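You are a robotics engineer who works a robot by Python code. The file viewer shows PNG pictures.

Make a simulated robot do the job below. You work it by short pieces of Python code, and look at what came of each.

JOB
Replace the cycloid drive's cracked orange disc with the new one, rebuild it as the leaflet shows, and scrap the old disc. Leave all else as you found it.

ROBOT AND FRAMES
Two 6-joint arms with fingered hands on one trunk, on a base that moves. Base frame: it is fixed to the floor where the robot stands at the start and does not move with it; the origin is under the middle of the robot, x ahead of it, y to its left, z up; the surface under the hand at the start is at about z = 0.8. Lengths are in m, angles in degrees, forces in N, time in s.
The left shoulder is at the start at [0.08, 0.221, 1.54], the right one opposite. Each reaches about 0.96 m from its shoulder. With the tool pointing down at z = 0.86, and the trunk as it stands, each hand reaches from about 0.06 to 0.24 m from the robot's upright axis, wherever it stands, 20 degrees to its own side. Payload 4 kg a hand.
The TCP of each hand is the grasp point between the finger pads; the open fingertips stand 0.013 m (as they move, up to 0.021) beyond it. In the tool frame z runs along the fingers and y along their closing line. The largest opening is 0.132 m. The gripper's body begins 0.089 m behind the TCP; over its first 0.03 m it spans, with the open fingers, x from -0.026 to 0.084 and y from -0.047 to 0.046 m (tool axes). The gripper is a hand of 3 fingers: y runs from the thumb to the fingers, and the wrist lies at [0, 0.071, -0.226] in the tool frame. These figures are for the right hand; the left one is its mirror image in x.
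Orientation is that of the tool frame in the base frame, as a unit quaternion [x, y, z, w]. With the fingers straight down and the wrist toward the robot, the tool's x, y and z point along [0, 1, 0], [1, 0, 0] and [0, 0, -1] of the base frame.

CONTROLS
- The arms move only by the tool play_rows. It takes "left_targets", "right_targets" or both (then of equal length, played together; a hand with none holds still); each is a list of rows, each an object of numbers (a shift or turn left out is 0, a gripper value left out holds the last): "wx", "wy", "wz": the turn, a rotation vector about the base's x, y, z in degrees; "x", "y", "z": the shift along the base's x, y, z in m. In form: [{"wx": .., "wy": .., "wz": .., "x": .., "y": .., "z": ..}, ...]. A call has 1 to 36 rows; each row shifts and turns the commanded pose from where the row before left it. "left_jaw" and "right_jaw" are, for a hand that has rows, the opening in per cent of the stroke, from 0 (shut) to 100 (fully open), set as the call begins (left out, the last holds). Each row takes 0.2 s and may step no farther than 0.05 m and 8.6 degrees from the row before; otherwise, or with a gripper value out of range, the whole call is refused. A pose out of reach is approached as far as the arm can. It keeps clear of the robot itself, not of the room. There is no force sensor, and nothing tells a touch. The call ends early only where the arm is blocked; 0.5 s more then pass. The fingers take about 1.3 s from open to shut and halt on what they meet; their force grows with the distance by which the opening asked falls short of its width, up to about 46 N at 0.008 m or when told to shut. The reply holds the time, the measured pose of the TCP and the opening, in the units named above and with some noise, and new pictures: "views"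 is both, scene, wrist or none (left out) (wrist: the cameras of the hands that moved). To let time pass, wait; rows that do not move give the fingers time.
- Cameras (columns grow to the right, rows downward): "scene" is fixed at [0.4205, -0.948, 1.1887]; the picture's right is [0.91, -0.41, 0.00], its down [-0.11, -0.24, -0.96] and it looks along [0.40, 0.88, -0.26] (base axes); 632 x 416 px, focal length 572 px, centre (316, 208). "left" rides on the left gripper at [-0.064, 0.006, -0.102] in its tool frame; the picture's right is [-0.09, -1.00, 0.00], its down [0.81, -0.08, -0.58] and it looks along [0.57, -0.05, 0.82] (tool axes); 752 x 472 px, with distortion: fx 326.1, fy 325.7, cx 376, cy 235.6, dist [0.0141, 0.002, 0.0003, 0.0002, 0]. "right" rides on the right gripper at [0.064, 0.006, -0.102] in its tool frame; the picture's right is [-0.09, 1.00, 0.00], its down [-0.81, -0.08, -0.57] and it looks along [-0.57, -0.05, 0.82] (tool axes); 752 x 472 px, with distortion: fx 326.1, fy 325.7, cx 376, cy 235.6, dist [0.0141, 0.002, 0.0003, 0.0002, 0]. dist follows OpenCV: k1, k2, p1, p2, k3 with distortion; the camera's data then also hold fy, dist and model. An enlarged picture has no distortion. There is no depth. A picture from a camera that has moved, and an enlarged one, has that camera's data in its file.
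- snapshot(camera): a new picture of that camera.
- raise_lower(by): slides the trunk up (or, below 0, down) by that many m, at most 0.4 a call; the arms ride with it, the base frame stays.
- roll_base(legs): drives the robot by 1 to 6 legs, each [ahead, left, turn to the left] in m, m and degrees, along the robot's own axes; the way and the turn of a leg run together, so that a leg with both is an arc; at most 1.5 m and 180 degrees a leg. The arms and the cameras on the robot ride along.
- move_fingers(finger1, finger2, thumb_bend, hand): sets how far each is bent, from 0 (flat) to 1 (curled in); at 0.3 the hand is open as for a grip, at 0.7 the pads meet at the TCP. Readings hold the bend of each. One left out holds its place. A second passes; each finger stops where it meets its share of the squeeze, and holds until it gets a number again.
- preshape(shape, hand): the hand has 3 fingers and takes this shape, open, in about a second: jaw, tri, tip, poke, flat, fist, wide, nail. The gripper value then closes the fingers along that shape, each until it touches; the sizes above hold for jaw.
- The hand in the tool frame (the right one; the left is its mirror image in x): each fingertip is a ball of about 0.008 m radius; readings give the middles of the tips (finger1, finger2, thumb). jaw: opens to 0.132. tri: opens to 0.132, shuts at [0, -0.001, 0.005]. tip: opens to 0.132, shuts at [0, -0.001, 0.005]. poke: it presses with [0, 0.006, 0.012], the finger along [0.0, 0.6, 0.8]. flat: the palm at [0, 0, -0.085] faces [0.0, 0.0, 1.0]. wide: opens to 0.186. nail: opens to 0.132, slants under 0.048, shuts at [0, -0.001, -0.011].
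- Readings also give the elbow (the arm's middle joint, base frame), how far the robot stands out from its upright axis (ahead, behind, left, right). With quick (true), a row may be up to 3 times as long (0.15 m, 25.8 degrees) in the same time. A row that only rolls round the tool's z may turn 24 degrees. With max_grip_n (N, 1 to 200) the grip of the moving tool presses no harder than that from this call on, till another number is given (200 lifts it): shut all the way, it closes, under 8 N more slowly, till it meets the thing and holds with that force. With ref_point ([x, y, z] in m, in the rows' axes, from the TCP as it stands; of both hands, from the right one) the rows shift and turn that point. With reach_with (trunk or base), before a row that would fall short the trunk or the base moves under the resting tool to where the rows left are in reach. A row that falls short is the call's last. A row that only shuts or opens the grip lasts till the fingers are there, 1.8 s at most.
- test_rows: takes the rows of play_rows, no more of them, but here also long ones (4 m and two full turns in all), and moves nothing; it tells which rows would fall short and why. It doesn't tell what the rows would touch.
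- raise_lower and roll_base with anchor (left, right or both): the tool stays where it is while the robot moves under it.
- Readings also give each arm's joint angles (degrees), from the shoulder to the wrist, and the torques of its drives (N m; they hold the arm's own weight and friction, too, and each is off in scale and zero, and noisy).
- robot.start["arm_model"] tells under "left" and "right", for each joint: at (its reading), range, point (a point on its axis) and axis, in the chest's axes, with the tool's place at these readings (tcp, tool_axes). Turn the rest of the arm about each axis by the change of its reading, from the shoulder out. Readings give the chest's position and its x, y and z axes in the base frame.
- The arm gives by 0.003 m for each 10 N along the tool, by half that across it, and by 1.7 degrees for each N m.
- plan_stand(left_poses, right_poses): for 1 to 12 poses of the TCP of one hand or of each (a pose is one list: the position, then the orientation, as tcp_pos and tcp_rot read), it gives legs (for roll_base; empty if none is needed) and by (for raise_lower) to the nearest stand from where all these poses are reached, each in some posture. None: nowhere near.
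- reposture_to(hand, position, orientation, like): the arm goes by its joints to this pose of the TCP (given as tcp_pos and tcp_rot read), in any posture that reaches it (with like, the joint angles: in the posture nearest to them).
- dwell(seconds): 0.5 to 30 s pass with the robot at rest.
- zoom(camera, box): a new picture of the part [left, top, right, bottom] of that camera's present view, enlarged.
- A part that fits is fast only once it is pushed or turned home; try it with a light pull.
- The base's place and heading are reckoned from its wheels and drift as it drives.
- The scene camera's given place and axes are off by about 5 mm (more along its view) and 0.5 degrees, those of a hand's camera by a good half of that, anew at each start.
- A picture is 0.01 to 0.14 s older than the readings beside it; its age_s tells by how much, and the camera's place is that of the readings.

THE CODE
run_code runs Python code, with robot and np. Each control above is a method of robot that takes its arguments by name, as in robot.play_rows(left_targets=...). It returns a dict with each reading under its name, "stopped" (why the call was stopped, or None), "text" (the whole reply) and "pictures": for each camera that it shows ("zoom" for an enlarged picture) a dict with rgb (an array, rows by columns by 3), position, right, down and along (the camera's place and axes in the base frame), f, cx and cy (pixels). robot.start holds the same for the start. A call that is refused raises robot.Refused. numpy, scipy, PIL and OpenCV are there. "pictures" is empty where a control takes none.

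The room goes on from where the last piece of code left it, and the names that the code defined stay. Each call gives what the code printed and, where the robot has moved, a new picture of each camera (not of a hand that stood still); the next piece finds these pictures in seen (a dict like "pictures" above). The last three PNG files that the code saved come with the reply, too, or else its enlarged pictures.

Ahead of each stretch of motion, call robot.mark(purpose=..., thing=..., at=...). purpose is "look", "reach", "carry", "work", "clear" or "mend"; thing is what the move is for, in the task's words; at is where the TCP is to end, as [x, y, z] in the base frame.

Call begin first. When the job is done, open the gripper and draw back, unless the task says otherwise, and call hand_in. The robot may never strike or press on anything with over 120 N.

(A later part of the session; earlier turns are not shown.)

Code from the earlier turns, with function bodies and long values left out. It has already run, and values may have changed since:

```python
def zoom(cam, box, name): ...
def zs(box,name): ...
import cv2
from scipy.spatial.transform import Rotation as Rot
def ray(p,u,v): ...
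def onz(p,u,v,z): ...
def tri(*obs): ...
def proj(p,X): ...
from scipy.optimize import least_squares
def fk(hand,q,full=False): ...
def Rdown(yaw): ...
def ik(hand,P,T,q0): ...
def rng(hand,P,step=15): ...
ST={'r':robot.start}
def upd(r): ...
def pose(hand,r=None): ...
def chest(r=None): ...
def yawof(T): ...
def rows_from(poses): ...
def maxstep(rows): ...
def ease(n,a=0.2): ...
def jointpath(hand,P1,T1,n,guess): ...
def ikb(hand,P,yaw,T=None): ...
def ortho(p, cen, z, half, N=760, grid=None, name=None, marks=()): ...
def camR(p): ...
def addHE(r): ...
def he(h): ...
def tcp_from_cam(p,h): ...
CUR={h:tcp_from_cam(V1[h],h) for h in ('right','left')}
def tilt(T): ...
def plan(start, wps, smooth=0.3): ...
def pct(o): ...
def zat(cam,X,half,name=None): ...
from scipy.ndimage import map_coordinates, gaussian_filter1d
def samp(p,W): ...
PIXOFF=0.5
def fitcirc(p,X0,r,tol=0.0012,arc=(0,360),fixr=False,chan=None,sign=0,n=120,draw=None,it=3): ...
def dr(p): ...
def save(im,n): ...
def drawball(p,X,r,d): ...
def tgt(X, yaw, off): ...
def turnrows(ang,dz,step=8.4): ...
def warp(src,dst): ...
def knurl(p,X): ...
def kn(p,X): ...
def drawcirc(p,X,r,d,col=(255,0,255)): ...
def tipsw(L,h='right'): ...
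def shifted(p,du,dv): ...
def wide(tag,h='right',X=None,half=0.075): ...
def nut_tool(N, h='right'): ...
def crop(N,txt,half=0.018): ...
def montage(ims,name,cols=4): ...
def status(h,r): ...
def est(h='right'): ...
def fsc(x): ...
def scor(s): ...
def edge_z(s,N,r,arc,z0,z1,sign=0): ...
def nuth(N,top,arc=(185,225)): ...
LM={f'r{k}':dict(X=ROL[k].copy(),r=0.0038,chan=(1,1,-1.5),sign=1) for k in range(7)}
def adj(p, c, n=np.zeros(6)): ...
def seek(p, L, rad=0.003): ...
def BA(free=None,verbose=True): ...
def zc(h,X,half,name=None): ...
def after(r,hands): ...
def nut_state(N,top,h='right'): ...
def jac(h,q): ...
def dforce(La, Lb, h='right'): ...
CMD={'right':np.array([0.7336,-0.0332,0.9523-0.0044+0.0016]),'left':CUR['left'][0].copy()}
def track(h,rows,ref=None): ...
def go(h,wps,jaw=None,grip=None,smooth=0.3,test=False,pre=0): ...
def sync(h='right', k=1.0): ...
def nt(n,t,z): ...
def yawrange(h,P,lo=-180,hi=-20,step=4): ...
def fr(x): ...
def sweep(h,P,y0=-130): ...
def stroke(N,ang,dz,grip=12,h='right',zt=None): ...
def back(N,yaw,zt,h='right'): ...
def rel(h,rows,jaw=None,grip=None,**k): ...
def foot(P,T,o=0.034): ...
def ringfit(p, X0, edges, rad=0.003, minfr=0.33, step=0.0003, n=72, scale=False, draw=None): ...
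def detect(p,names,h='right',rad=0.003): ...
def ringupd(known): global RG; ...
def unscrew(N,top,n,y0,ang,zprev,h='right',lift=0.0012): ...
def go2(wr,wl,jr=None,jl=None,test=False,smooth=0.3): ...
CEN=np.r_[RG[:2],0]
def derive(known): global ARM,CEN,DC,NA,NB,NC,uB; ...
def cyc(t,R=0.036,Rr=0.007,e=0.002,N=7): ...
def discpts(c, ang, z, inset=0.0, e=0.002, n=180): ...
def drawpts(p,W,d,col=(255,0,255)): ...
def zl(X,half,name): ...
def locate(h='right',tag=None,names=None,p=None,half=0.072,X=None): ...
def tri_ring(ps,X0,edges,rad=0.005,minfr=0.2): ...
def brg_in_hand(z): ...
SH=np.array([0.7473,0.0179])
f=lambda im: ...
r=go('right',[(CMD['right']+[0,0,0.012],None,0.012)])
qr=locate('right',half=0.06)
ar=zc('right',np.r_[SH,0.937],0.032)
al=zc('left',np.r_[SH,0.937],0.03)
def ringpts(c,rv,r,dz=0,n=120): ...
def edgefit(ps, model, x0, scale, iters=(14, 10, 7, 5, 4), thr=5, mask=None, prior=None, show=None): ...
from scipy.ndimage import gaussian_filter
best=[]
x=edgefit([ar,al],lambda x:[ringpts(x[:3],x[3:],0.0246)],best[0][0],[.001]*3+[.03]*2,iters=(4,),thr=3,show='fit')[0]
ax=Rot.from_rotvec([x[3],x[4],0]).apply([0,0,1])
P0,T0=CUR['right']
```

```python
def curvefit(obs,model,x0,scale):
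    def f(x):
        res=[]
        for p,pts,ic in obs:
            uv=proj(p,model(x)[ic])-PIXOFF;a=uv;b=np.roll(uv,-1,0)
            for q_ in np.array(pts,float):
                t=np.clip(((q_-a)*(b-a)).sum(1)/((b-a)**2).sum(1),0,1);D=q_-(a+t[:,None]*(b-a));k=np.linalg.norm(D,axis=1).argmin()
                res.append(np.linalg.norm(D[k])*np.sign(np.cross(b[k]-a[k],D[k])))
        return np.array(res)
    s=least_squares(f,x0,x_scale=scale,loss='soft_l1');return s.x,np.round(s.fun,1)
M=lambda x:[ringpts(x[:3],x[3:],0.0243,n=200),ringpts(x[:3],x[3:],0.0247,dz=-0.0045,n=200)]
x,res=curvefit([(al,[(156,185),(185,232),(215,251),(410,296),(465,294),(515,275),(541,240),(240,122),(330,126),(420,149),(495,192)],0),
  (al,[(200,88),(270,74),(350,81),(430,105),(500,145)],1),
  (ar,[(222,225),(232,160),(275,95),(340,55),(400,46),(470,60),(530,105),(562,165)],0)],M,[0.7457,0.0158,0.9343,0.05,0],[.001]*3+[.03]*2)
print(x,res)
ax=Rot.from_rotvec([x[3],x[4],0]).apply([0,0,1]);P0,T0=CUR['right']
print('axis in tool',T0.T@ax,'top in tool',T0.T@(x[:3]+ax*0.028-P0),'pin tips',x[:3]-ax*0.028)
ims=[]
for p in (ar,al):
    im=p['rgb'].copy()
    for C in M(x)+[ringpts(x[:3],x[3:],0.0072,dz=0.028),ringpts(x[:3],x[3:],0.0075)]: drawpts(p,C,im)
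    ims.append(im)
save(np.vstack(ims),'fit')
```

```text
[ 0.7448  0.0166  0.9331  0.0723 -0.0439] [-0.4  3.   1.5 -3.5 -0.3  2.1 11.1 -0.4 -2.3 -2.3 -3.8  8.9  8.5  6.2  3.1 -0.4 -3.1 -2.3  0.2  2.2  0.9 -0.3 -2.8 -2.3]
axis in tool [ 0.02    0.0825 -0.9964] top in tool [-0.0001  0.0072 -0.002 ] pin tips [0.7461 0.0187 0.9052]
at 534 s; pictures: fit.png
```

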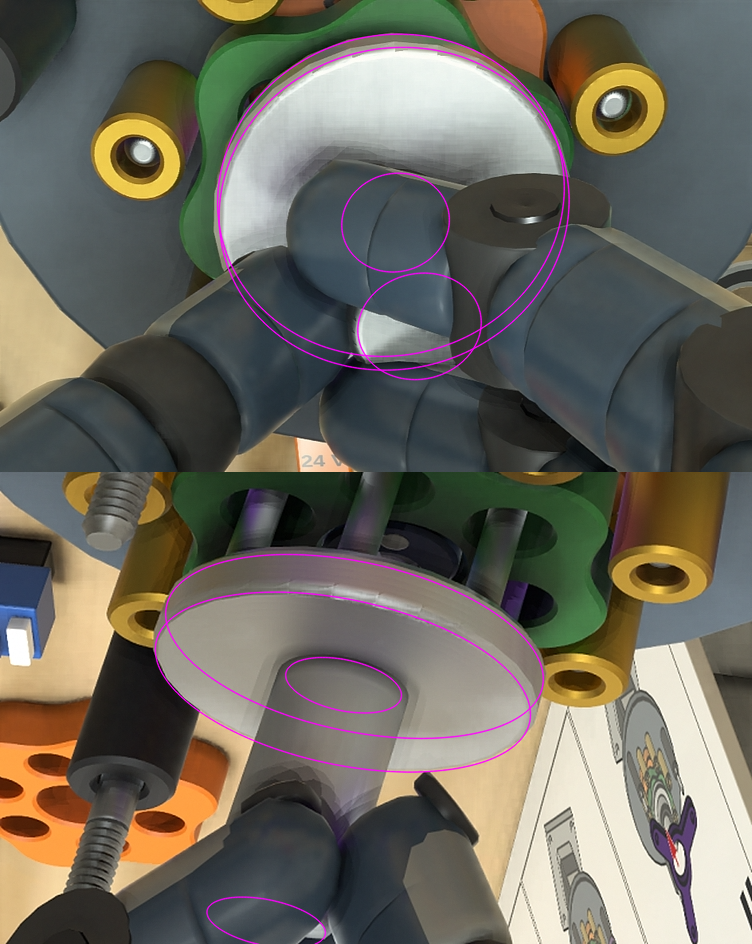

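```python
ortho(qr,CEN,0.917,0.048,name='o1',marks=[(CEN[0],CEN[1],0.0005)])
robot.mark(purpose='mend',thing='output flange (stand its pins on the lower disc, to grip the rim)',at=(CMD['right']+[0.0045,0.001,0.003]).tolist())
r=go('right',[(CMD['right']+[0.001,0.0005,0.003],None,0.008),(CMD['right']+[0.0045,0.0015,0.003],None,0.008)])
print(r['right_fingertips'],r['right_joint torques'])
qr=locate('right',half=0.06);print(ST['loc'],CUR['right'][0],CMD['right'])
ar=zc('right',np.r_[SH,0.93],0.04,'r1');al=zc('left',np.r_[SH,0.93],0.035);save(np.rot90(al['rgb'],2).copy(),'l1')
```

```text
t=535.6 [0.7541 0.0211 0.9629] [0.7541, 0.0202, 0.964] yaw -138.0 open 0.0004 bend [0.74, 0.73, 0.69]
[[0.0119, -0.0007, 0.0028], [-0.0119, 0.0045, 0.0006], [0.0006, -0.0091, 0.0041]] [-0.13, 15.07, -0.49, 5.64, -0.05, 0.27, 0.01]
('r0 r1 r5 r6 sA sB p1 p5 p6', 1.4) [0.7533 0.0211 0.9626] [0.7526 0.0206 0.9634]
at 536 s; pictures: scene, right, o1.png, r1.png, l1.png
```

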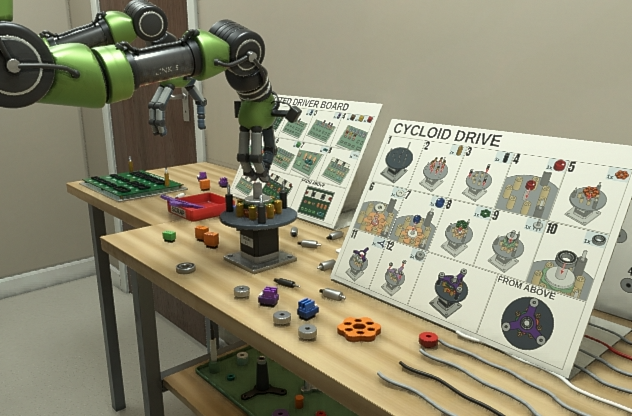

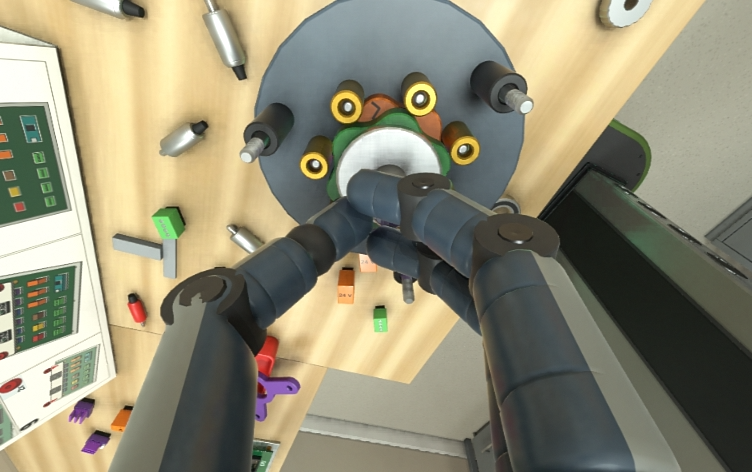

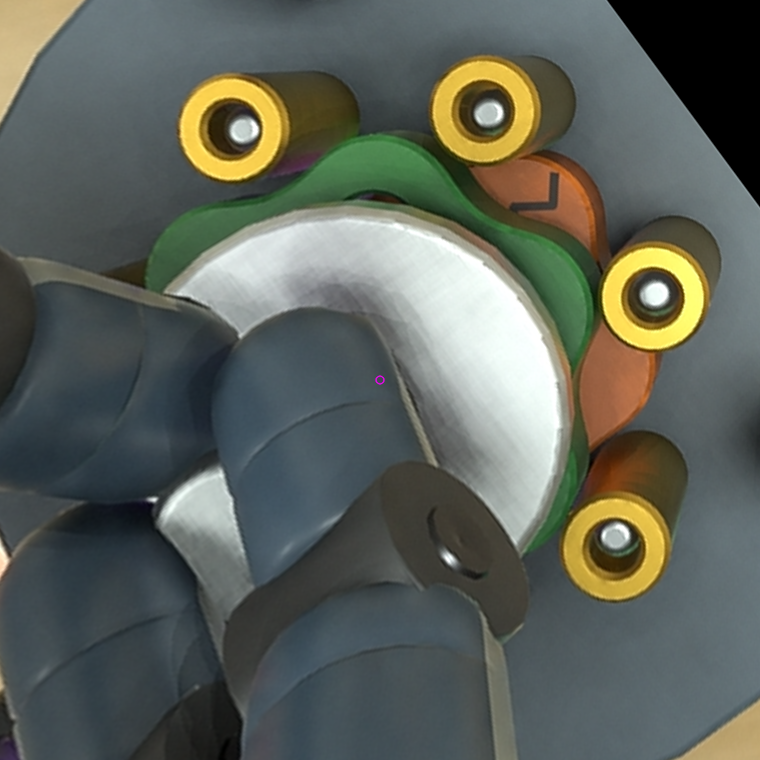

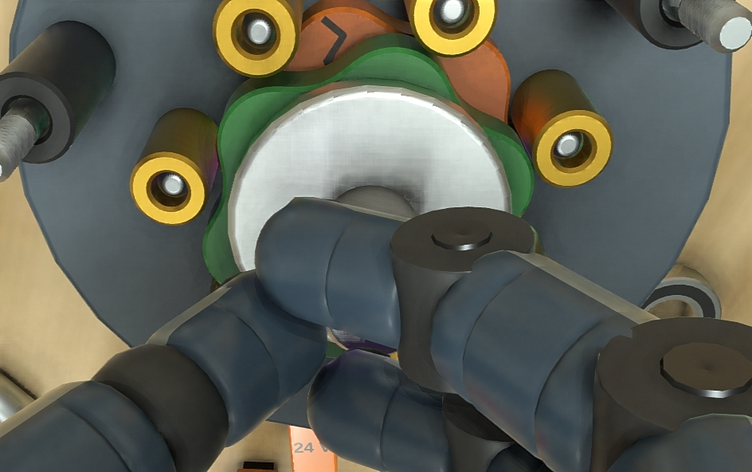

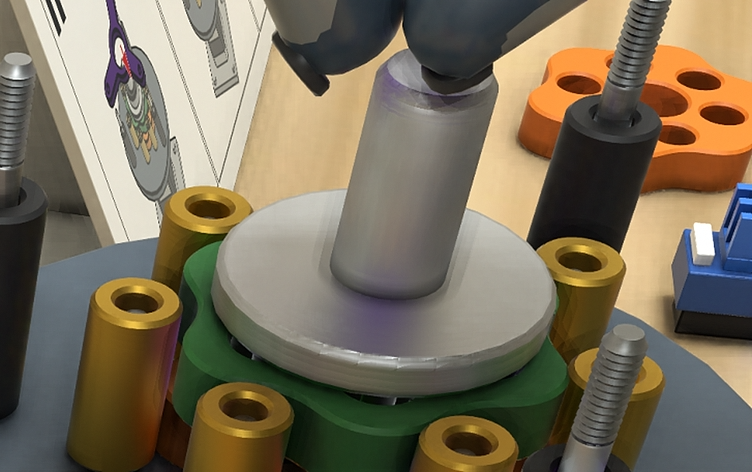

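```python
robot.mark(purpose='mend',thing='output flange (take its shaft deeper)',at=[0.748,0.02,0.939])
r=after(robot.move_fingers(finger1=0.62,finger2=0.62,thumb_bend=0.62,hand='right'),['right'])
print(r['right_fingertips'])
qr=locate('right',half=0.06);print(ST['loc'],CUR['right'][0],CMD['right'])
ql=locate('left',half=0.065);print(ST['loc'])
t=tri_ring([qr,ql],np.r_[CEN[:2],0.9525],[(0.0072,0,None)],rad=0.005);print(t)
t2=tri_ring([qr,ql],np.r_[CEN[:2],0.9247],[(0.0243,0,None)],rad=0.005);print(t2)
save(qr['rgb'],'r1')
a=robot.zoom(camera='scene',box=[470,185,530,235])['pictures']['zoom'];b=robot.zoom(camera='scene',box=[490,175,540,215])['pictures']['zoom']
a=robot.zoom(camera='scene',box=[465,195,535,260])['pictures']['zoom'];save(a['rgb'],'leaf')
```

```text
t=536.6 [0.7538 0.021  0.9627] [0.7539, 0.0201, 0.9638] yaw -138.0 open 0.027 bend [0.64, 0.62, 0.62]
[[0.0125, 0.0183, 0.0049], [-0.0125, 0.0216, 0.0051], [0.0, -0.0219, 0.0046]]
('r0 r1 r2 r3 r5 r6 sA sB p1 p5 p6', 1.3) [0.7531 0.0209 0.9625] [0.7526 0.0206 0.9634]
('r0 r1 r2 r3 r4 r5 sB', 1.3)
    (array([0.746 , 0.0191, 0.9525]), 1.0, np.float64(0.5))
    (array([0.7457, 0.0201, 0.9525]), 1.0, np.float64(0.4027777777777778))
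(array([0.7459, 0.0193, 0.9521]), [0.0, 0.0])
    (array([0.7452, 0.019 , 0.9247]), 1.0, np.float64(0.3888888888888889))
    (array([0.7456, 0.0201, 0.9247]), 1.0, np.float64(0.2361111111111111))
(array([0.7455, 0.0192, 0.9244]), [0.0004, 0.0004])
at 537 s; pictures: scene, right, r1.png, leaf.png
```

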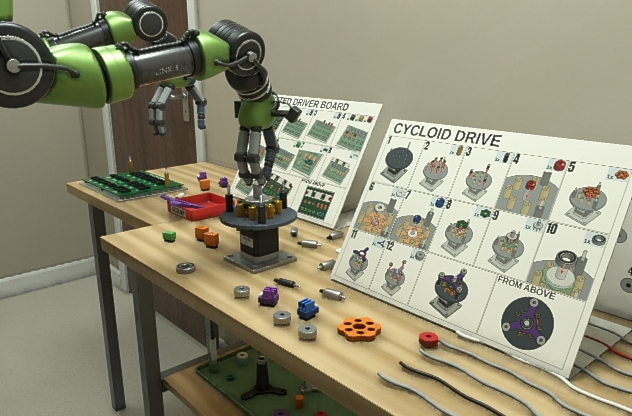

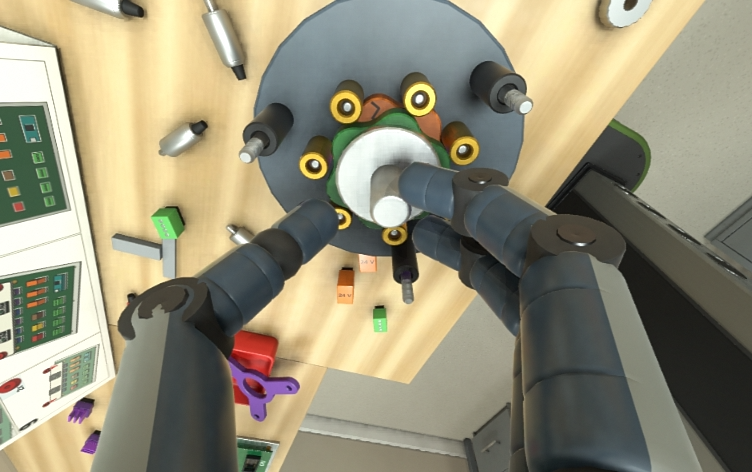

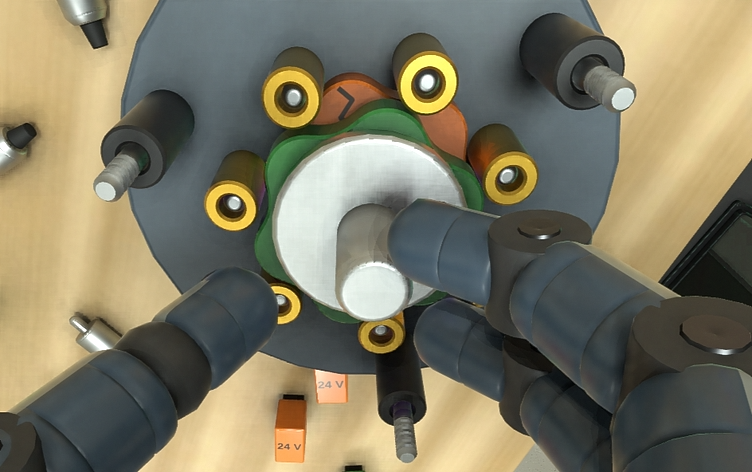

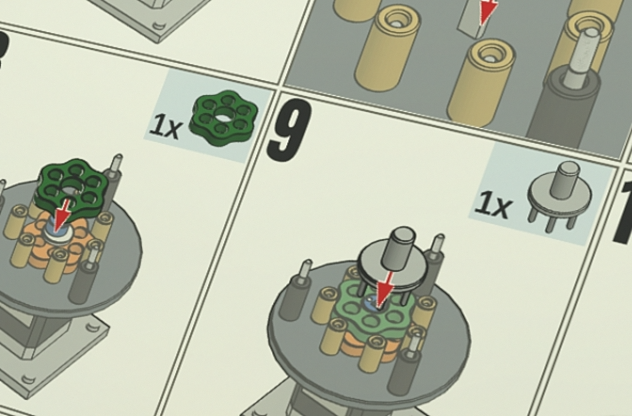

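```python
SH=np.array([0.7457,0.0192])
P=tgt(np.r_[SH,0.9383],-138,[0,0.0027,0]);d=P-CUR['right'][0];print(P,d)
r=go('right',[(CMD['right']+d*[1,1,0.2],None,0.03),(CMD['right']+d,None,0.04)],grip=18)
r=after(robot.move_fingers(finger1=0.735,finger2=0.735,thumb_bend=0.7,hand='right'),['right'])
print(r['right_fingertips'],r['right_joint torques'])
r=rel('right',[{}]*3)
print(r['right_fingertips'],r['right_joint torques'])
q=locate('right',half=0.055);print(ST['loc'],CUR['right'][0],CMD['right'])
zc('right',np.r_[SH,0.94],0.03,'r1');zl(np.r_[SH,0.935],0.035,'l1')
```

```text
[0.7477 0.021  0.9383] [-0.0054  0.0001 -0.0242]
  t=538.2 [0.7489 0.0216 0.9369] [0.749, 0.0199, 0.9387] yaw -138.0 open 0.0295 bend [0.62, 0.62, 0.62]
  t=539.6 [0.7489 0.0215 0.9366] [0.749, 0.0198, 0.9385] yaw -138.0 open 0.001 bend [0.74, 0.74, 0.7]
[[0.012, 0.0011, 0.001], [-0.0119, 0.0011, 0.0005], [0.0003, -0.0092, 0.0044]] [0.53, 14.88, -0.67, 5.64, -0.05, 0.45, -0.04]
  t=540.9 [0.7488 0.0213 0.9364] [0.7489, 0.0197, 0.9382] yaw -138.0 open 0.0003 bend [0.75, 0.75, 0.7]
[[0.0122, -0.0016, 0.0003], [-0.0122, -0.0025, -0.001], [-0.0007, -0.0106, 0.005]] [0.47, 15.21, -0.63, 6.13, 0.03, 0.55, -0.04]
('r0 r1 r5 r6 sA sB p0 p1 p5 p6', 1.8) [0.7486 0.0213 0.9379] [0.7472 0.0207 0.9392]
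at 541 s; pictures: scene, right, r1.png, l1.png
```

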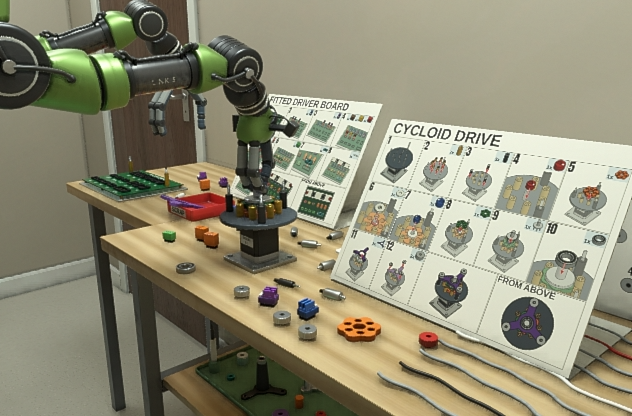

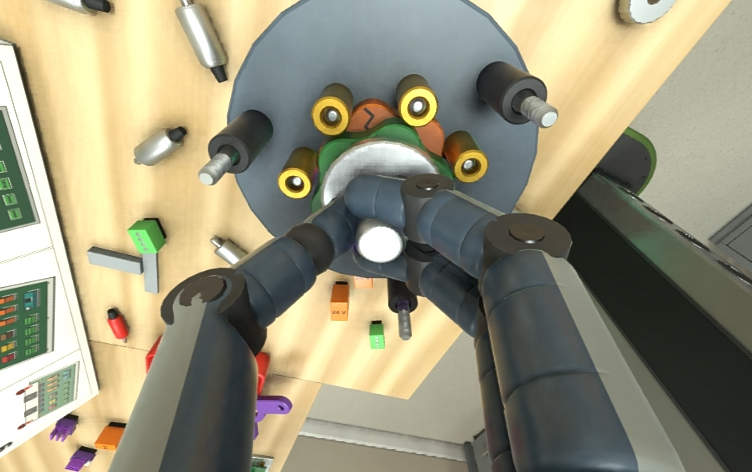

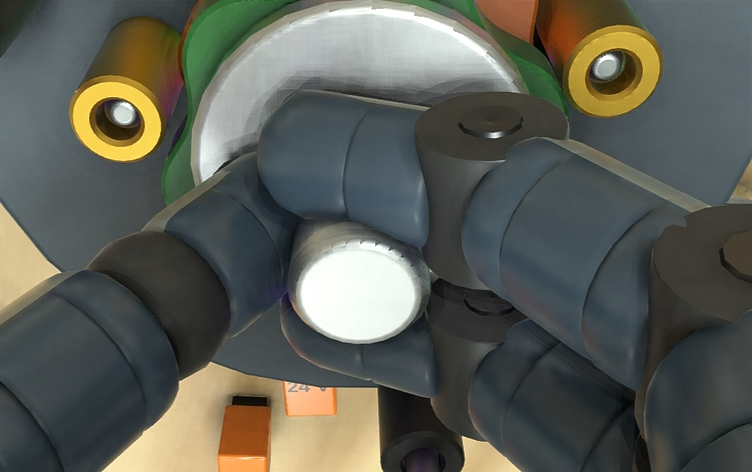

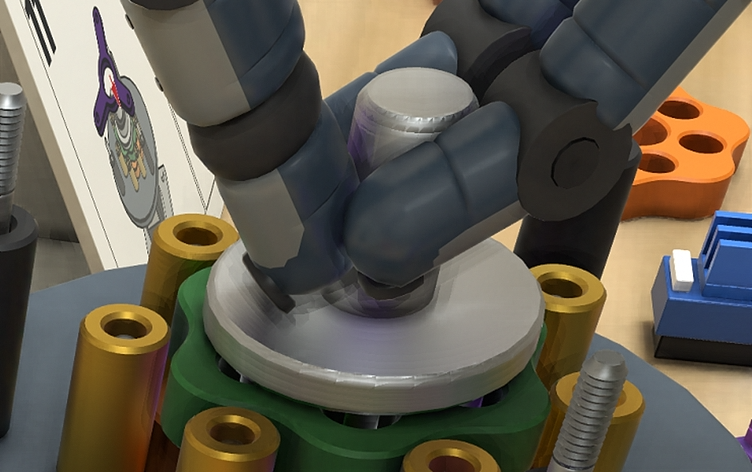

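```python
s2=ringfit(q,np.r_[SH,0.9523],[(0.0072,0,None)],rad=0.005,minfr=0.2);top0=CUR['right'][1].T@(s2[0]-CUR['right'][0]);print(s2,top0)
robot.mark(purpose='carry',thing='output flange',at=[0.748,0.021,1.0])
r=go('right',[(CMD['right']+[0,0,0.014],None,0.012)])
print(r['right_fingertips'],r['right_joint torques'])
q=locate('right',half=0.06);print(ST['loc'],CUR['right'][0],CMD['right'])
ql=locate('left',half=0.065);print(ST['loc'])
t=tri_ring([q,ql],np.r_[SH,0.965],[(0.0072,0,None)],rad=0.008);print(t, CUR['right'][1].T@(t[0]-CUR['right'][0]) if t else None)
zc('right',np.r_[SH,0.95],0.035,'r1');zl(np.r_[SH,0.94],0.04,'l1')
```

```text
(array([0.7463, 0.0204, 0.9523]), 1.0, np.float64(0.5555555555555556)) [-0.001   0.0024 -0.0144]
  t=543.1 [0.7476 0.0211 0.9525] [0.7475, 0.0206, 0.9532] yaw -138.0 open 0.0088 bend [0.68, 0.71, 0.7]
[[0.0127, 0.0126, 0.0036], [-0.012, 0.0052, 0.0059], [-0.0005, -0.0091, 0.0033]] [0.66, 15.22, -0.23, 5.67, -0.1, -0.05, 0.02]
('r0 r1 r5 r6 sA sB p0 p1 p5', 1.6) [0.7476 0.0206 0.952 ] [0.7472 0.0207 0.9532]
('r0 r1 r2 r4 sB sC', 1.3)
    (array([0.7456, 0.0114, 0.965 ]), 1.0, np.float64(0.3611111111111111))
    (array([0.7401, 0.0271, 0.965 ]), 1.0, np.float64(0.2916666666666667))
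(array([0.7433, 0.0141, 0.9596]), [0.0001, 0.0001]) [ 0.0019  0.0076 -0.0076]
at 543 s; pictures: scene, right, r1.png, l1.png
```

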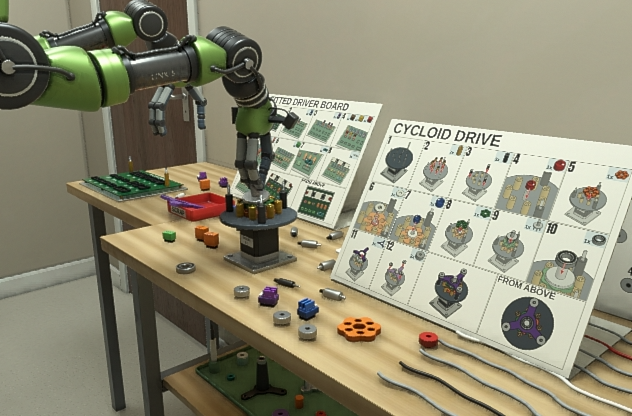

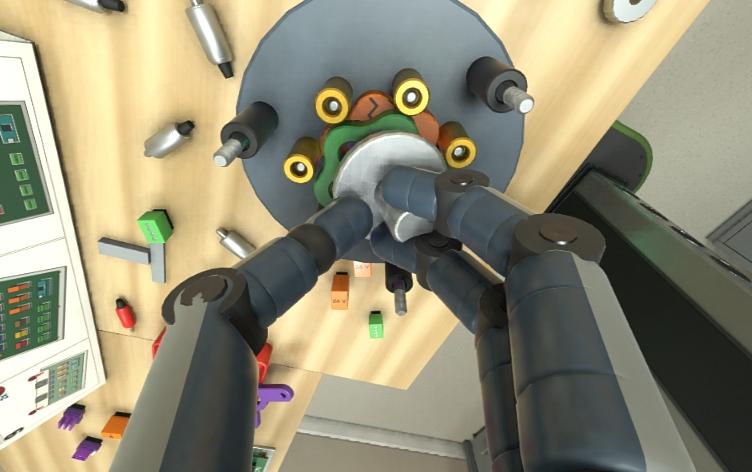

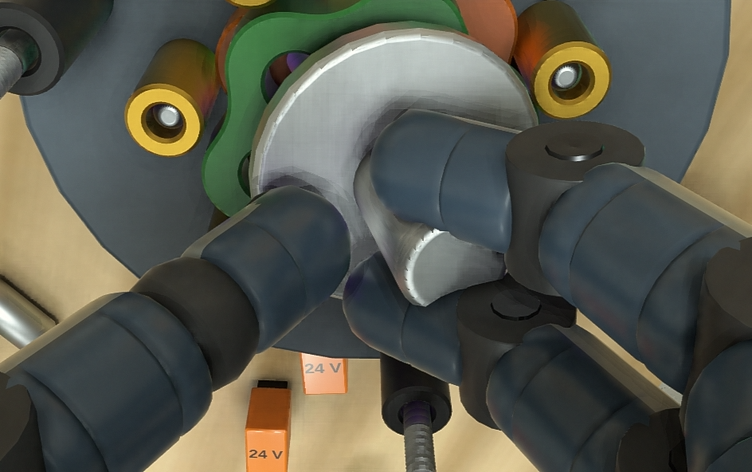

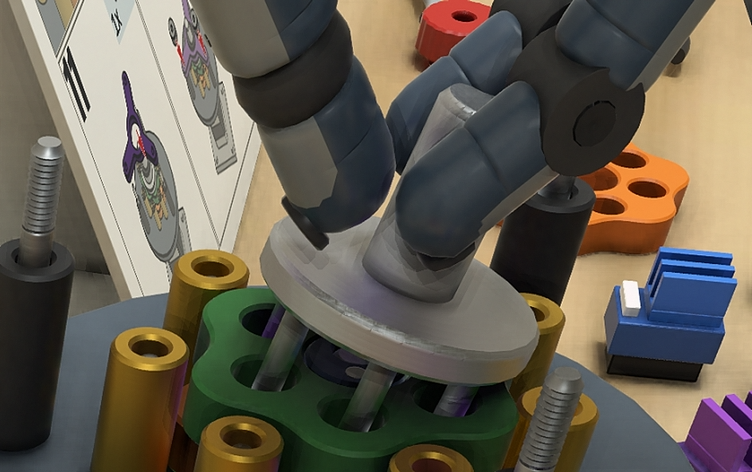

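```python
q=locate('right',half=0.06);ql=locate('left',half=0.07)
ar=zc('right',np.r_[SH,0.935],0.034,'r1');al=zc('left',np.r_[SH,0.925],0.03);save(al['rgb'],'l1')
a=zat('scene',np.r_[CEN[:2],0.92],0.045,'s1')
```

```text
at 543 s; pictures: r1.png, l1.png, s1.png
```

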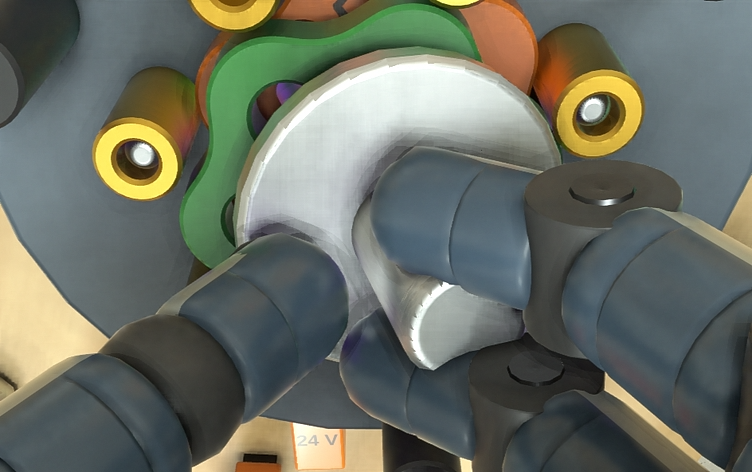

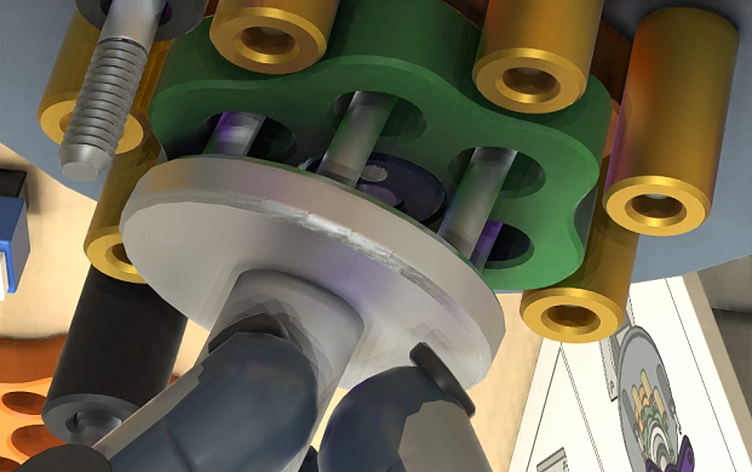

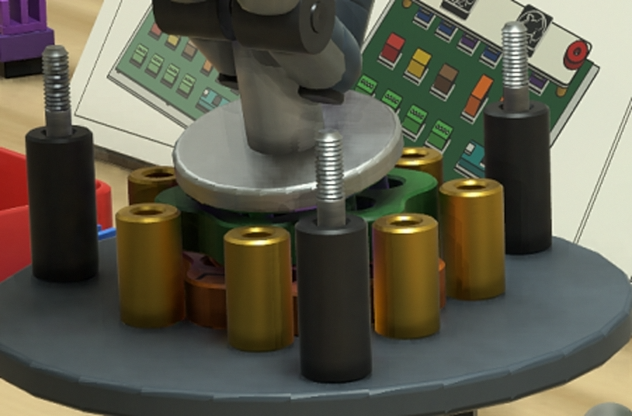

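```python
M=lambda x:[ringpts(x[:3],x[3:],0.0243,n=200),ringpts(x[:3],x[3:],0.0247,dz=-0.005,n=200),ringpts(x[:3],x[3:],0.0073,dz=0.0278,n=100)]
x,res=curvefit([(al,[(122,228),(140,265),(205,325),(470,385),(498,355),(480,305),(400,255),(300,210),(200,188),(150,195)],0),
  (al,[(160,165),(250,160),(350,190),(430,232),(480,275)],1),
  (ar,[(243,225),(250,175),(275,125),(320,85),(380,62),(440,58),(500,78),(540,115),(556,155)],0),
  (ar,[(422,365),(413,335),(420,300),(445,284)],2)],M,[0.7457,0.0178,0.9343,0.2,-0.2],[.001]*3+[.03]*2)
print(x,res)
R_=Rot.from_rotvec([x[3],x[4],0]);ax=R_.apply([0,0,1]);P0,T0=CUR['right']
print('tilt',np.degrees(np.arccos(ax[2])),'toward',np.degrees(np.arctan2(ax[1],ax[0])),'top in tool',T0.T@(x[:3]+ax*0.028-P0))
for L in (0.024,0.028,0.031): print(L,'tips centre-CEN',(x[:3]-ax*L)[:2]-CEN[:2],'z',(x[:3]-ax*L)[2],'lowest',(x[:3]-ax*L)[2]-0.0205*np.hypot(*ax[:2]))
ims=[]
for p in (ar,al):
    im=p['rgb'].copy()
    for C in M(x): drawpts(p,C,im)
    ims.append(im)
save(np.vstack(ims),'fit')
```

```text
[ 0.7417  0.0155  0.9306  0.1508 -0.181 ] [ 3.6 -0.5  0.1 -2.5 11.  16.2  2.7  0.3  1.8  1.6 -3.4 -8.6 -9.  -7.2 -6.4 -2.5  0.7  4.2  3.7  0.3 -0.2 -0.3  0.7 -0.6  3.8 -3.8  0.1 -4.6]
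tilt 13.498901195666843 toward -140.20284165863333 top in tool [-0.0005  0.0144 -0.0058]
0.024 tips centre-CEN [0.0001 0.0003] z 0.9072437398481857 lowest 0.9024584921713669
0.028 tips centre-CEN [0.0009 0.0009] z 0.9033542422594798 lowest 0.8985689945826609
0.031 tips centre-CEN [0.0014 0.0014] z 0.9004371190679503 lowest 0.8956518713911314
at 543 s; pictures: fit.png
```

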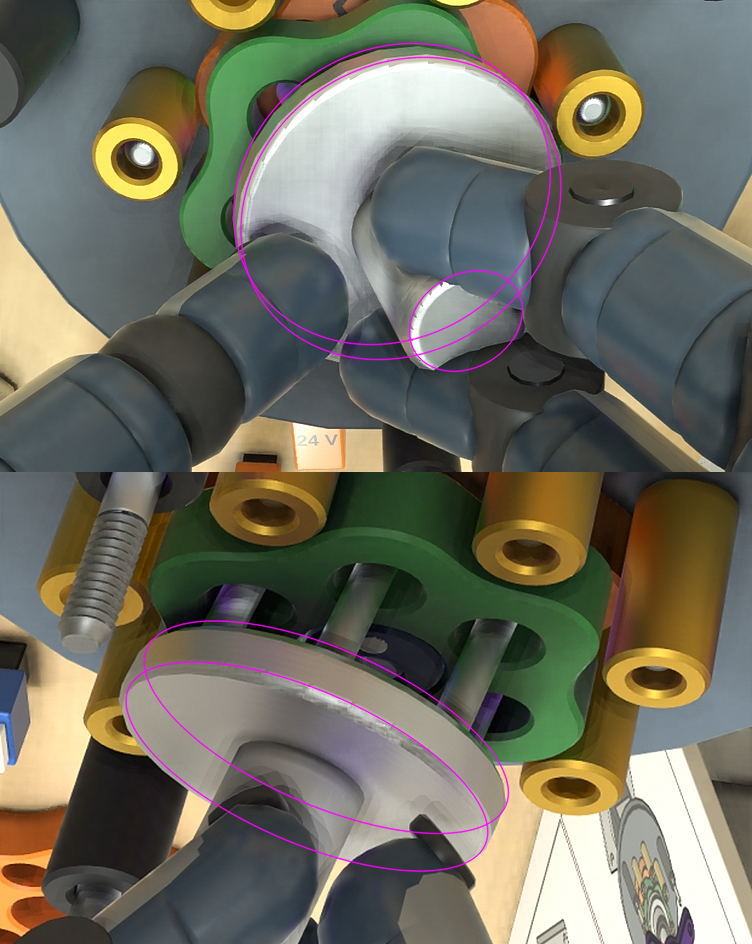

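```python
robot.mark(purpose='mend',thing='output flange (let it settle)',at=CMD['right'].tolist())
r=after(robot.move_fingers(finger1=0.55,finger2=0.55,thumb_bend=0.55,hand='right'),['right'])
print(r['right_fingertips'])
qr=locate('right',half=0.06);print(ST['loc'],CUR['right'][0],CMD['right'])
ql=locate('left',half=0.065);print(ST['loc'])
t=tri_ring([qr,ql],np.r_[CEN[:2],0.9525],[(0.0072,0,None)],rad=0.008);print(t)
save(qr['rgb'],'r1');zl(np.r_[CEN[:2],0.925],0.04,'l1');a=zat('scene',np.r_[CEN[:2],0.92],0.045,'s1')
```

```text
t=544.5 [0.7478 0.0211 0.9526] [0.7477, 0.0206, 0.9533] yaw -138.0 open 0.0521 bend [0.55, 0.56, 0.55]
[[0.0113, 0.0326, 0.0048], [-0.0115, 0.0313, 0.0061], [-0.0005, -0.0326, 0.0038]]
('r0 r1 r2 r3 r4 r5 r6 sA sB p1 p5 p6', 1.5) [0.7479 0.0207 0.9521] [0.7472 0.0207 0.9532]
('r0 r1 r2 r3 r4 r5 sB', 1.3)
    (array([0.747 , 0.019 , 0.9525]), 1.0, np.float64(0.5416666666666666))
    (array([0.7468, 0.0192, 0.9525]), 1.0, np.float64(0.625))
(array([0.7469, 0.019 , 0.9524]), [0.0001, 0.0001])
at 545 s; pictures: scene, right, r1.png, l1.png, s1.png
```

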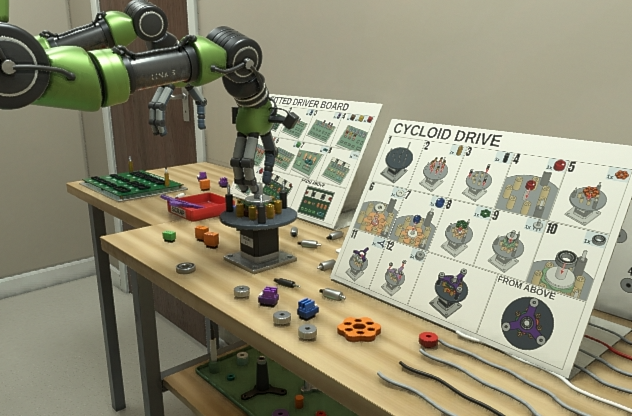

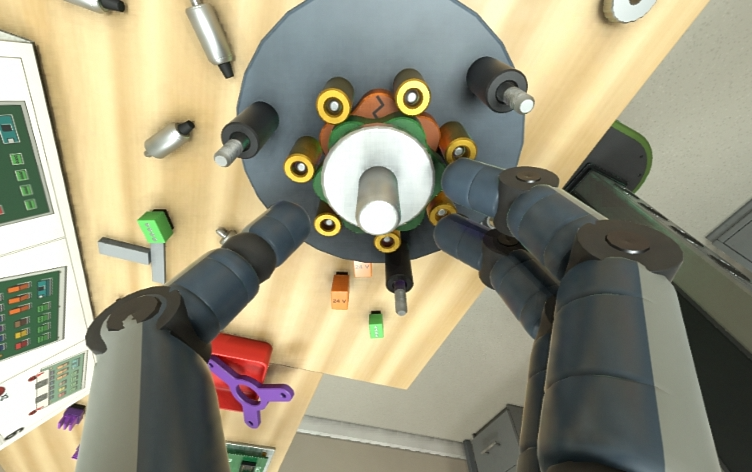

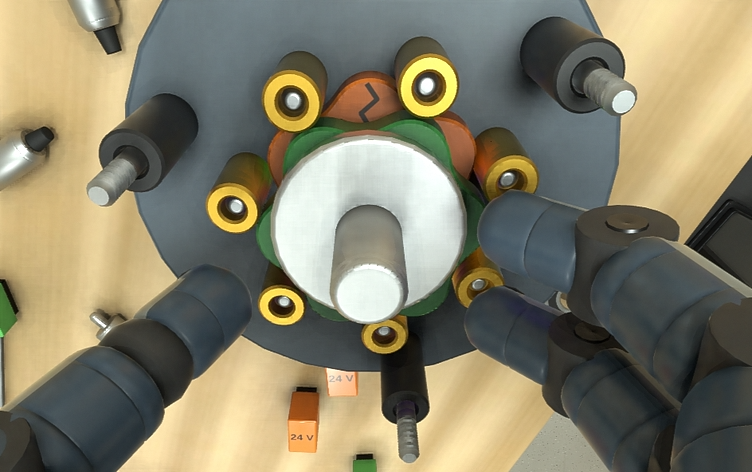

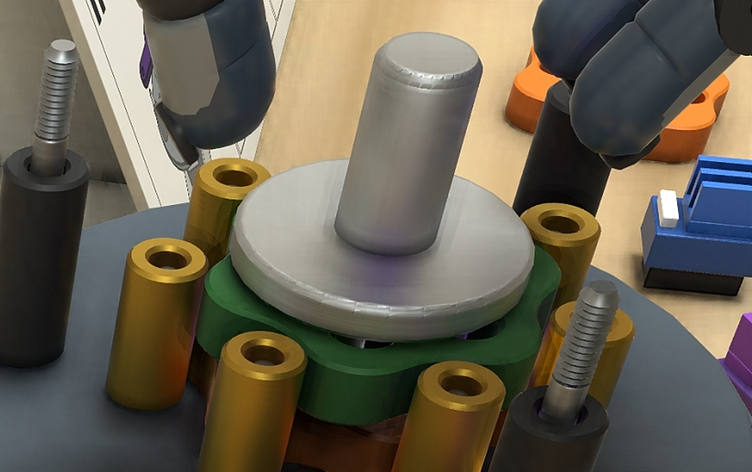

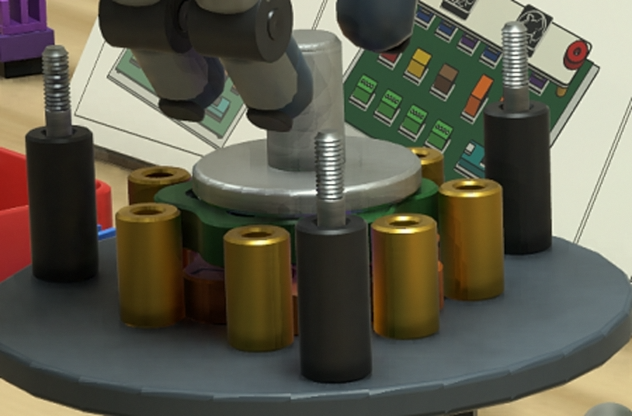

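```python
ar=zc('right',np.r_[CEN[:2],0.917],0.036);al=zc('left',np.r_[CEN[:2],0.917],0.03)
ortho(ar,CEN,0.917,0.045,name='o1',marks=[(CEN[0],CEN[1],0.0005)])
def isgreen(V): return (V[...,1]>V[...,0]*1.25)&(V[...,1]>V[...,2]*1.1)
def outline_obs(p,z,c0,test,rmin=0.022,rmax=0.037,n=360):
    th=np.linspace(0,2*np.pi,n,endpoint=False);rr_=np.arange(rmin,rmax,0.00005)
    W=np.stack([c0[0]+np.cos(th)[:,None]*rr_,c0[1]+np.sin(th)[:,None]*rr_,np.full((n,len(rr_)),z)],-1)
    V,ok=samp(p,W);m=test(V)&ok;out=[]
    for i in range(n):
        j=np.nonzero(m[i])[0]
        if len(j)>15: out.append((th[i],rr_[j.max()]))
    return np.array(out)
o=outline_obs(ar,0.917,CEN,isgreen);o2=outline_obs(al,0.917,CEN,isgreen)
import matplotlib;matplotlib.use('Agg')
```

```text
Traceback (most recent call last):
  File "code138", line 13, in <module>
    import matplotlib;matplotlib.use('Agg')
    ^^^^^^^^^^^^^^^^^
ModuleNotFoundError: No module named 'matplotlib'
at 545 s; pictures: o1.png
```

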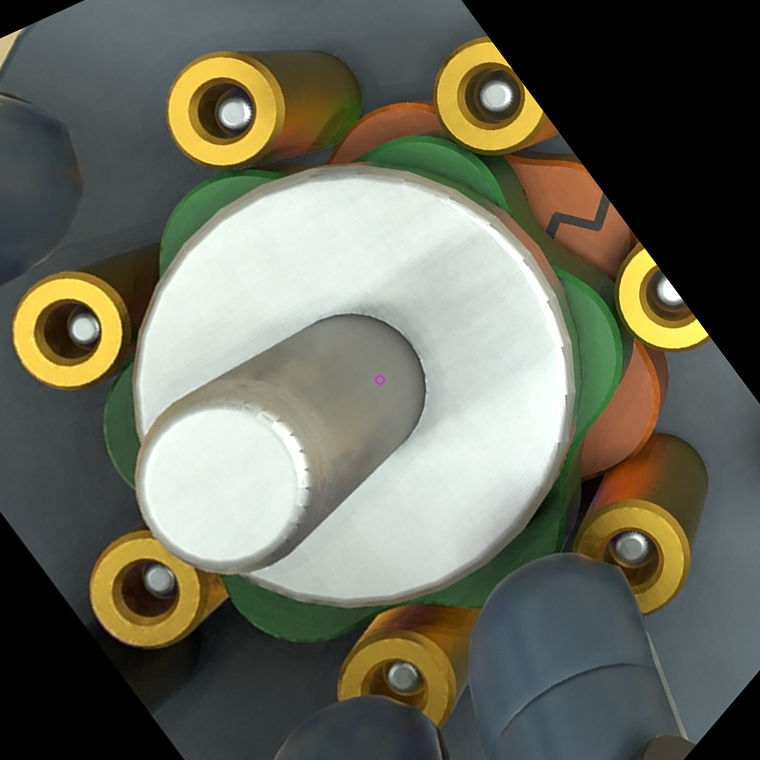

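```python
def discfit(ps,c0,ang0,z0,test,show=None,fitz=True,inset=0.0004,holes=False,iters=(10,6,4,3),tiltfit=False):
    def model(x):
        Q=discpts(x[:2],np.degrees(x[3]),x[2],inset=inset+x[4],n=240);out=[Q]
        if holes:
            for k in range(6):
                a=x[3]+k*np.pi/3;out.append(ringpts([x[0]+0.018*np.cos(a),x[1]+0.018*np.sin(a),x[2]],[0,0],0.00525+0.0003,n=36))
            out.append(ringpts(x[:3],[0,0],0.00925+0.0003,n=60))
        if tiltfit:
            R=Rot.from_rotvec([x[5],x[6],0]).as_matrix();out=[(C-x[:3])@R.T+x[:3] for C in out]
        return out
    def mask(ip,ic,C,V,j):
        n=len(j);k=V.shape[1]
        a=V[np.arange(n),np.clip(j-10,0,k-1)];b=V[np.arange(n),np.clip(j+10,0,k-1)]
        return test(a)|test(b)
    x0=[c0[0],c0[1],z0,np.radians(ang0),0]+([0,0] if tiltfit else [])
    pr=lambda x:np.r_[(x[2]-z0)/(0.002 if fitz else 1e-6),x[4]/0.0003,np.array(x[5:])/0.05]
    x,n,N=edgefit(ps,model,x0,[.001,.001,.001,.03,.001]+([.03,.03] if tiltfit else []),iters=iters,thr=2.5,mask=mask,prior=pr,show=show)
    return x,n,N
x,n,N=discfit([ar,al],CEN[:2]+0.002*np.array([np.cos(2.3),np.sin(2.3)]),14,0.917,isgreen,show='fit')
print(x,np.degrees(x[3]),n,N,'ecc',x[:2]-CEN[:2],np.degrees(np.arctan2(*(x[:2]-CEN[:2])[::-1])))
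GD=x.copy()
```

```text
[ 0.7446  0.0207  0.9174  0.1939 -0.0002] 11.11143890963513 129 230 ecc [-0.0012  0.002 ] 121.83519088900546
at 545 s; pictures: fit.png
```

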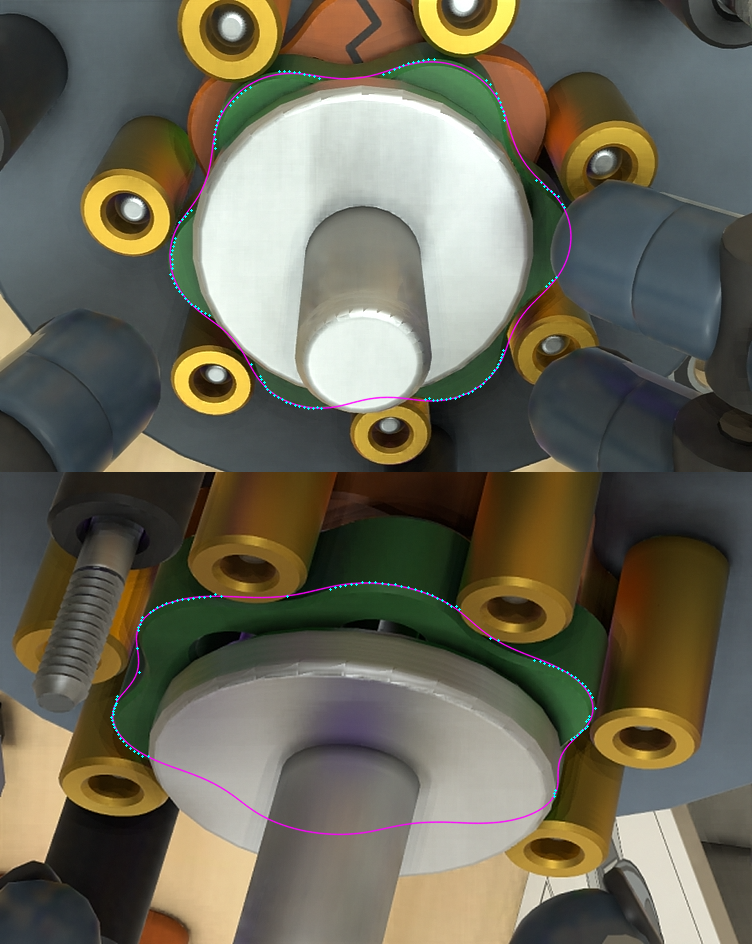

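```python
RA=np.radians(-21.87+np.arange(7)*360/7);RC=np.array([LM['r%d'%k]['X'][:2] for k in range(7)])
print(np.degrees(np.arctan2(*(RC-CEN[:2]).T[::-1])),np.linalg.norm(RC-CEN[:2],axis=1))
GAPS=(np.degrees(RA)+180/7+180)%360-180;print(GAPS)
def offcurve(c,ang,r,n=720):
    Q=discpts(c,ang,0,inset=0,n=n)[:,:2];t=np.roll(Q,-1,0)-np.roll(Q,1,0);N=np.c_[t[:,1],-t[:,0]];N/=np.linalg.norm(N,axis=1)[:,None]
    if ((Q-c[:2])*N).sum()<0: N=-N
    return Q+r*N,N
def wrap(a): return (a+180)%360-180
def grasps(c,ang,depth,rf=0.0065,rt=0.0077,wf=0.0077,wt=0.0085,show=True):
    F,NF=offcurve(c,ang,rf);T_,NT=offcurve(c,ang,rt);out=[]
    aF=np.degrees(np.arctan2(*(F-CEN[:2]).T[::-1]));aT=np.degrees(np.arctan2(*(T_-CEN[:2]).T[::-1]))
    for gf in GAPS:
      for gt in GAPS:
        if abs(wrap(gf-gt))<150: continue
        I=np.nonzero(np.abs(wrap(aF-gf))<14)[0];J=np.nonzero(np.abs(wrap(aT-gt))<14)[0]
        for fi,sx in ((1,1),(2,-1)):
            best=None
            for i in I:
                D=F[i]-T_[J];L=np.linalg.norm(D,axis=1);U=D/L[:,None]
                e1=np.degrees(np.arcsin(np.cross(U,NF[i])));e2=np.degrees(np.arcsin(np.cross(-U,NT[J])))
                yaw=np.degrees(np.arctan2(U[:,1],U[:,0]))-sx*np.degrees(np.arcsin(0.012/L))
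                Y=np.c_[np.cos(np.radians(yaw)),np.sin(np.radians(yaw))]
                cf=np.min([np.linalg.norm((F[i]+Y*s)[:,None]-RC[None],axis=2).min(1) for s in np.linspace(0,0.003+depth*0.55,5)],0)-0.007-wf
                ct=np.min([np.linalg.norm((T_[J]-Y*s)[:,None]-RC[None],axis=2).min(1) for s in np.linspace(0,0.003+depth*0.25,5)],0)-0.007-wt
                cost=np.maximum(abs(e1),abs(e2))+8*np.maximum(0,0.8-np.minimum(cf,ct)*1000)
                k=cost.argmin()
                if best is None or cost[k]<best['cost']: best=dict(cost=cost[k],gf=gf,gt=gt,fi=fi,F=F[i],T=T_[J[k]],yaw=wrap(yaw[k]),e1=e1[k],e2=e2[k],cf=cf[k],ct=ct[k],L=L[k])
            b=best;R=Rdown(b['yaw'])[:2,:2];b['cx']=(R.T@(np.array(c[:2])-b['T']))[0]
            b['aF']=wrap(np.degrees(np.arctan2(*(b['F']-c[:2])[::-1]))-ang)%60;b['aT']=wrap(np.degrees(np.arctan2(*(b['T']-c[:2])[::-1]))-ang)%60
            out.append(b)
    if show:
        for b in sorted(out,key=lambda b:b['yaw']):
            print('F%d gap %6.1f thumb gap %6.1f yaw %6.1f  err %5.1f %5.1f clear %4.1f %4.1f  L %.1f  centre x %5.1f  phaseF %4.1f T %4.1f'%(b['fi'],b['gf'],b['gt'],b['yaw'],b['e1'],b['e2'],b['cf']*1e3,b['ct']*1e3,b['L']*1e3,b['cx']*1e3,b['aF'],b['aT']))
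    return out
GG=grasps(GD[:2],np.degrees(GD[3]),0.008)
```

```text
[ -21.879    29.5585   80.9967  132.4014 -176.1585 -124.7109  -73.3045] [0.0361 0.036  0.0361 0.0361 0.0361 0.036  0.0361]
[   3.8443   55.2729  106.7014  158.13   -150.4414  -99.0129  -47.5843]
F2 gap  158.1 thumb gap    3.8 yaw -178.8  err  -6.6  27.3 clear  0.7  0.4  L 73.1  centre x  -0.3  phaseF 31.9 T 49.5
F1 gap -150.4 thumb gap    3.8 yaw -173.6  err   5.2   2.9 clear  0.5  0.4  L 70.8  centre x  -3.7  phaseF 20.5 T 49.5
F2 gap -150.4 thumb gap    3.8 yaw -154.6  err   4.6   2.6 clear  0.2  0.1  L 70.8  centre x -15.6  phaseF 19.9 T 49.0
F1 gap -150.4 thumb gap   55.3 yaw -146.7  err -16.1  18.2 clear  1.1  0.8  L 74.5  centre x  11.5  phaseF 22.9 T 39.8
F2 gap -150.4 thumb gap   55.3 yaw -128.1  err -16.1  18.2 clear  1.0  0.8  L 74.5  centre x  -0.6  phaseF 22.9 T 39.8
F1 gap  -99.0 thumb gap   55.3 yaw -121.4  err  -1.7  -2.7 clear  0.5  0.5  L 71.0  centre x  -3.4  phaseF 13.1 T 42.3
F2 gap  -99.0 thumb gap   55.3 yaw -102.7  err  -2.6  -3.0 clear  0.8  0.9  L 70.9  centre x -15.7  phaseF 12.1 T 41.7
F1 gap  -99.0 thumb gap  106.7 yaw  -95.3  err -28.4  12.3 clear  0.9  1.1  L 73.2  centre x  12.6  phaseF 12.6 T 32.7
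F2 gap  -99.0 thumb gap  106.7 yaw  -77.0  err -28.7  11.6 clear  0.5  0.7  L 73.1  centre x   0.1  phaseF 12.1 T 32.0
F1 gap  -47.6 thumb gap  106.7 yaw  -69.5  err   3.0  -3.4 clear  0.1  0.2  L 70.4  centre x  -1.0  phaseF  2.1 T 37.9
F2 gap  -47.6 thumb gap  106.7 yaw  -50.5  err   6.1  -4.0 clear  0.5  0.6  L 70.4  centre x -13.8  phaseF  1.4 T 37.3
F1 gap  -47.6 thumb gap  158.1 yaw  -45.1  err -10.8   8.4 clear  0.3  0.3  L 70.2  centre x  14.6  phaseF 59.3 T 26.0
F2 gap  -47.6 thumb gap  158.1 yaw  -25.6  err  -9.3   8.5 clear  0.1  0.3  L 70.1  centre x   1.8  phaseF 58.9 T 26.0
F1 gap    3.8 thumb gap  158.1 yaw  -18.2  err  29.3  -7.5 clear  0.7  0.7  L 72.9  centre x   0.4  phaseF 49.9 T 31.3
F2 gap    3.8 thumb gap  158.1 yaw   -0.1  err  28.6  -8.0 clear  0.8  1.1  L 73.1  centre x -12.1  phaseF 48.9 T 30.7
F1 gap    3.8 thumb gap -150.4 yaw    7.4  err   2.7   6.8 clear  1.0  0.9  L 70.7  centre x  16.2  phaseF 49.4 T 21.4
F2 gap    3.8 thumb gap -150.4 yaw   26.7  err   2.1   7.0 clear  0.7  0.9  L 70.7  centre x   3.9  phaseF 48.9 T 21.4
F1 gap   55.3 thumb gap -150.4 yaw   32.5  err  17.7 -15.2 clear  0.6  0.7  L 74.7  centre x   0.9  phaseF 38.9 T 22.7
F2 gap   55.3 thumb gap -150.4 yaw   51.0  err  17.7 -15.2 clear  0.6  0.7  L 74.7  centre x -11.4  phaseF 38.9 T 22.7
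F1 gap   55.3 thumb gap  -99.0 yaw   59.0  err  -1.9  -2.0 clear  0.7  0.2  L 71.0  centre x  15.4  phaseF 42.5 T 12.5
F2 gap   55.3 thumb gap  -99.0 yaw   78.4  err  -1.9  -2.0 clear  0.7  0.2  L 71.0  centre x   3.3  phaseF 42.5 T 12.5
F1 gap  106.7 thumb gap  -99.0 yaw   83.7  err  10.7 -26.4 clear  0.5  0.2  L 73.4  centre x  -0.0  phaseF 31.3 T 12.5
F2 gap  106.7 thumb gap  -99.0 yaw  101.9  err   9.9 -26.7 clear  0.1  0.2  L 73.3  centre x -11.9  phaseF 30.6 T 12.0
F1 gap  106.7 thumb gap  -47.6 yaw  111.6  err  -0.6   1.9 clear -0.6 -0.6  L 70.4  centre x  12.6  phaseF 39.5 T  1.8
F2 gap  106.7 thumb gap  -47.6 yaw  131.2  err  -0.6   1.9 clear -0.6 -0.6  L 70.4  centre x   1.0  phaseF 39.5 T  1.8
F1 gap  158.1 thumb gap  -47.6 yaw  133.4  err   5.9  -8.0 clear -0.6 -0.7  L 70.3  centre x  -1.9  phaseF 24.2 T 59.1
F2 gap  158.1 thumb gap  -47.6 yaw  153.1  err   5.9  -8.0 clear -0.6 -0.7  L 70.3  centre x -13.5  phaseF 24.2 T 59.1
F1 gap  158.1 thumb gap    3.8 yaw  162.6  err  -5.6  27.0 clear  0.3  0.2  L 73.2  centre x  11.3  phaseF 32.6 T 49.5
at 545 s; pictures: none, as the robot has not moved
```

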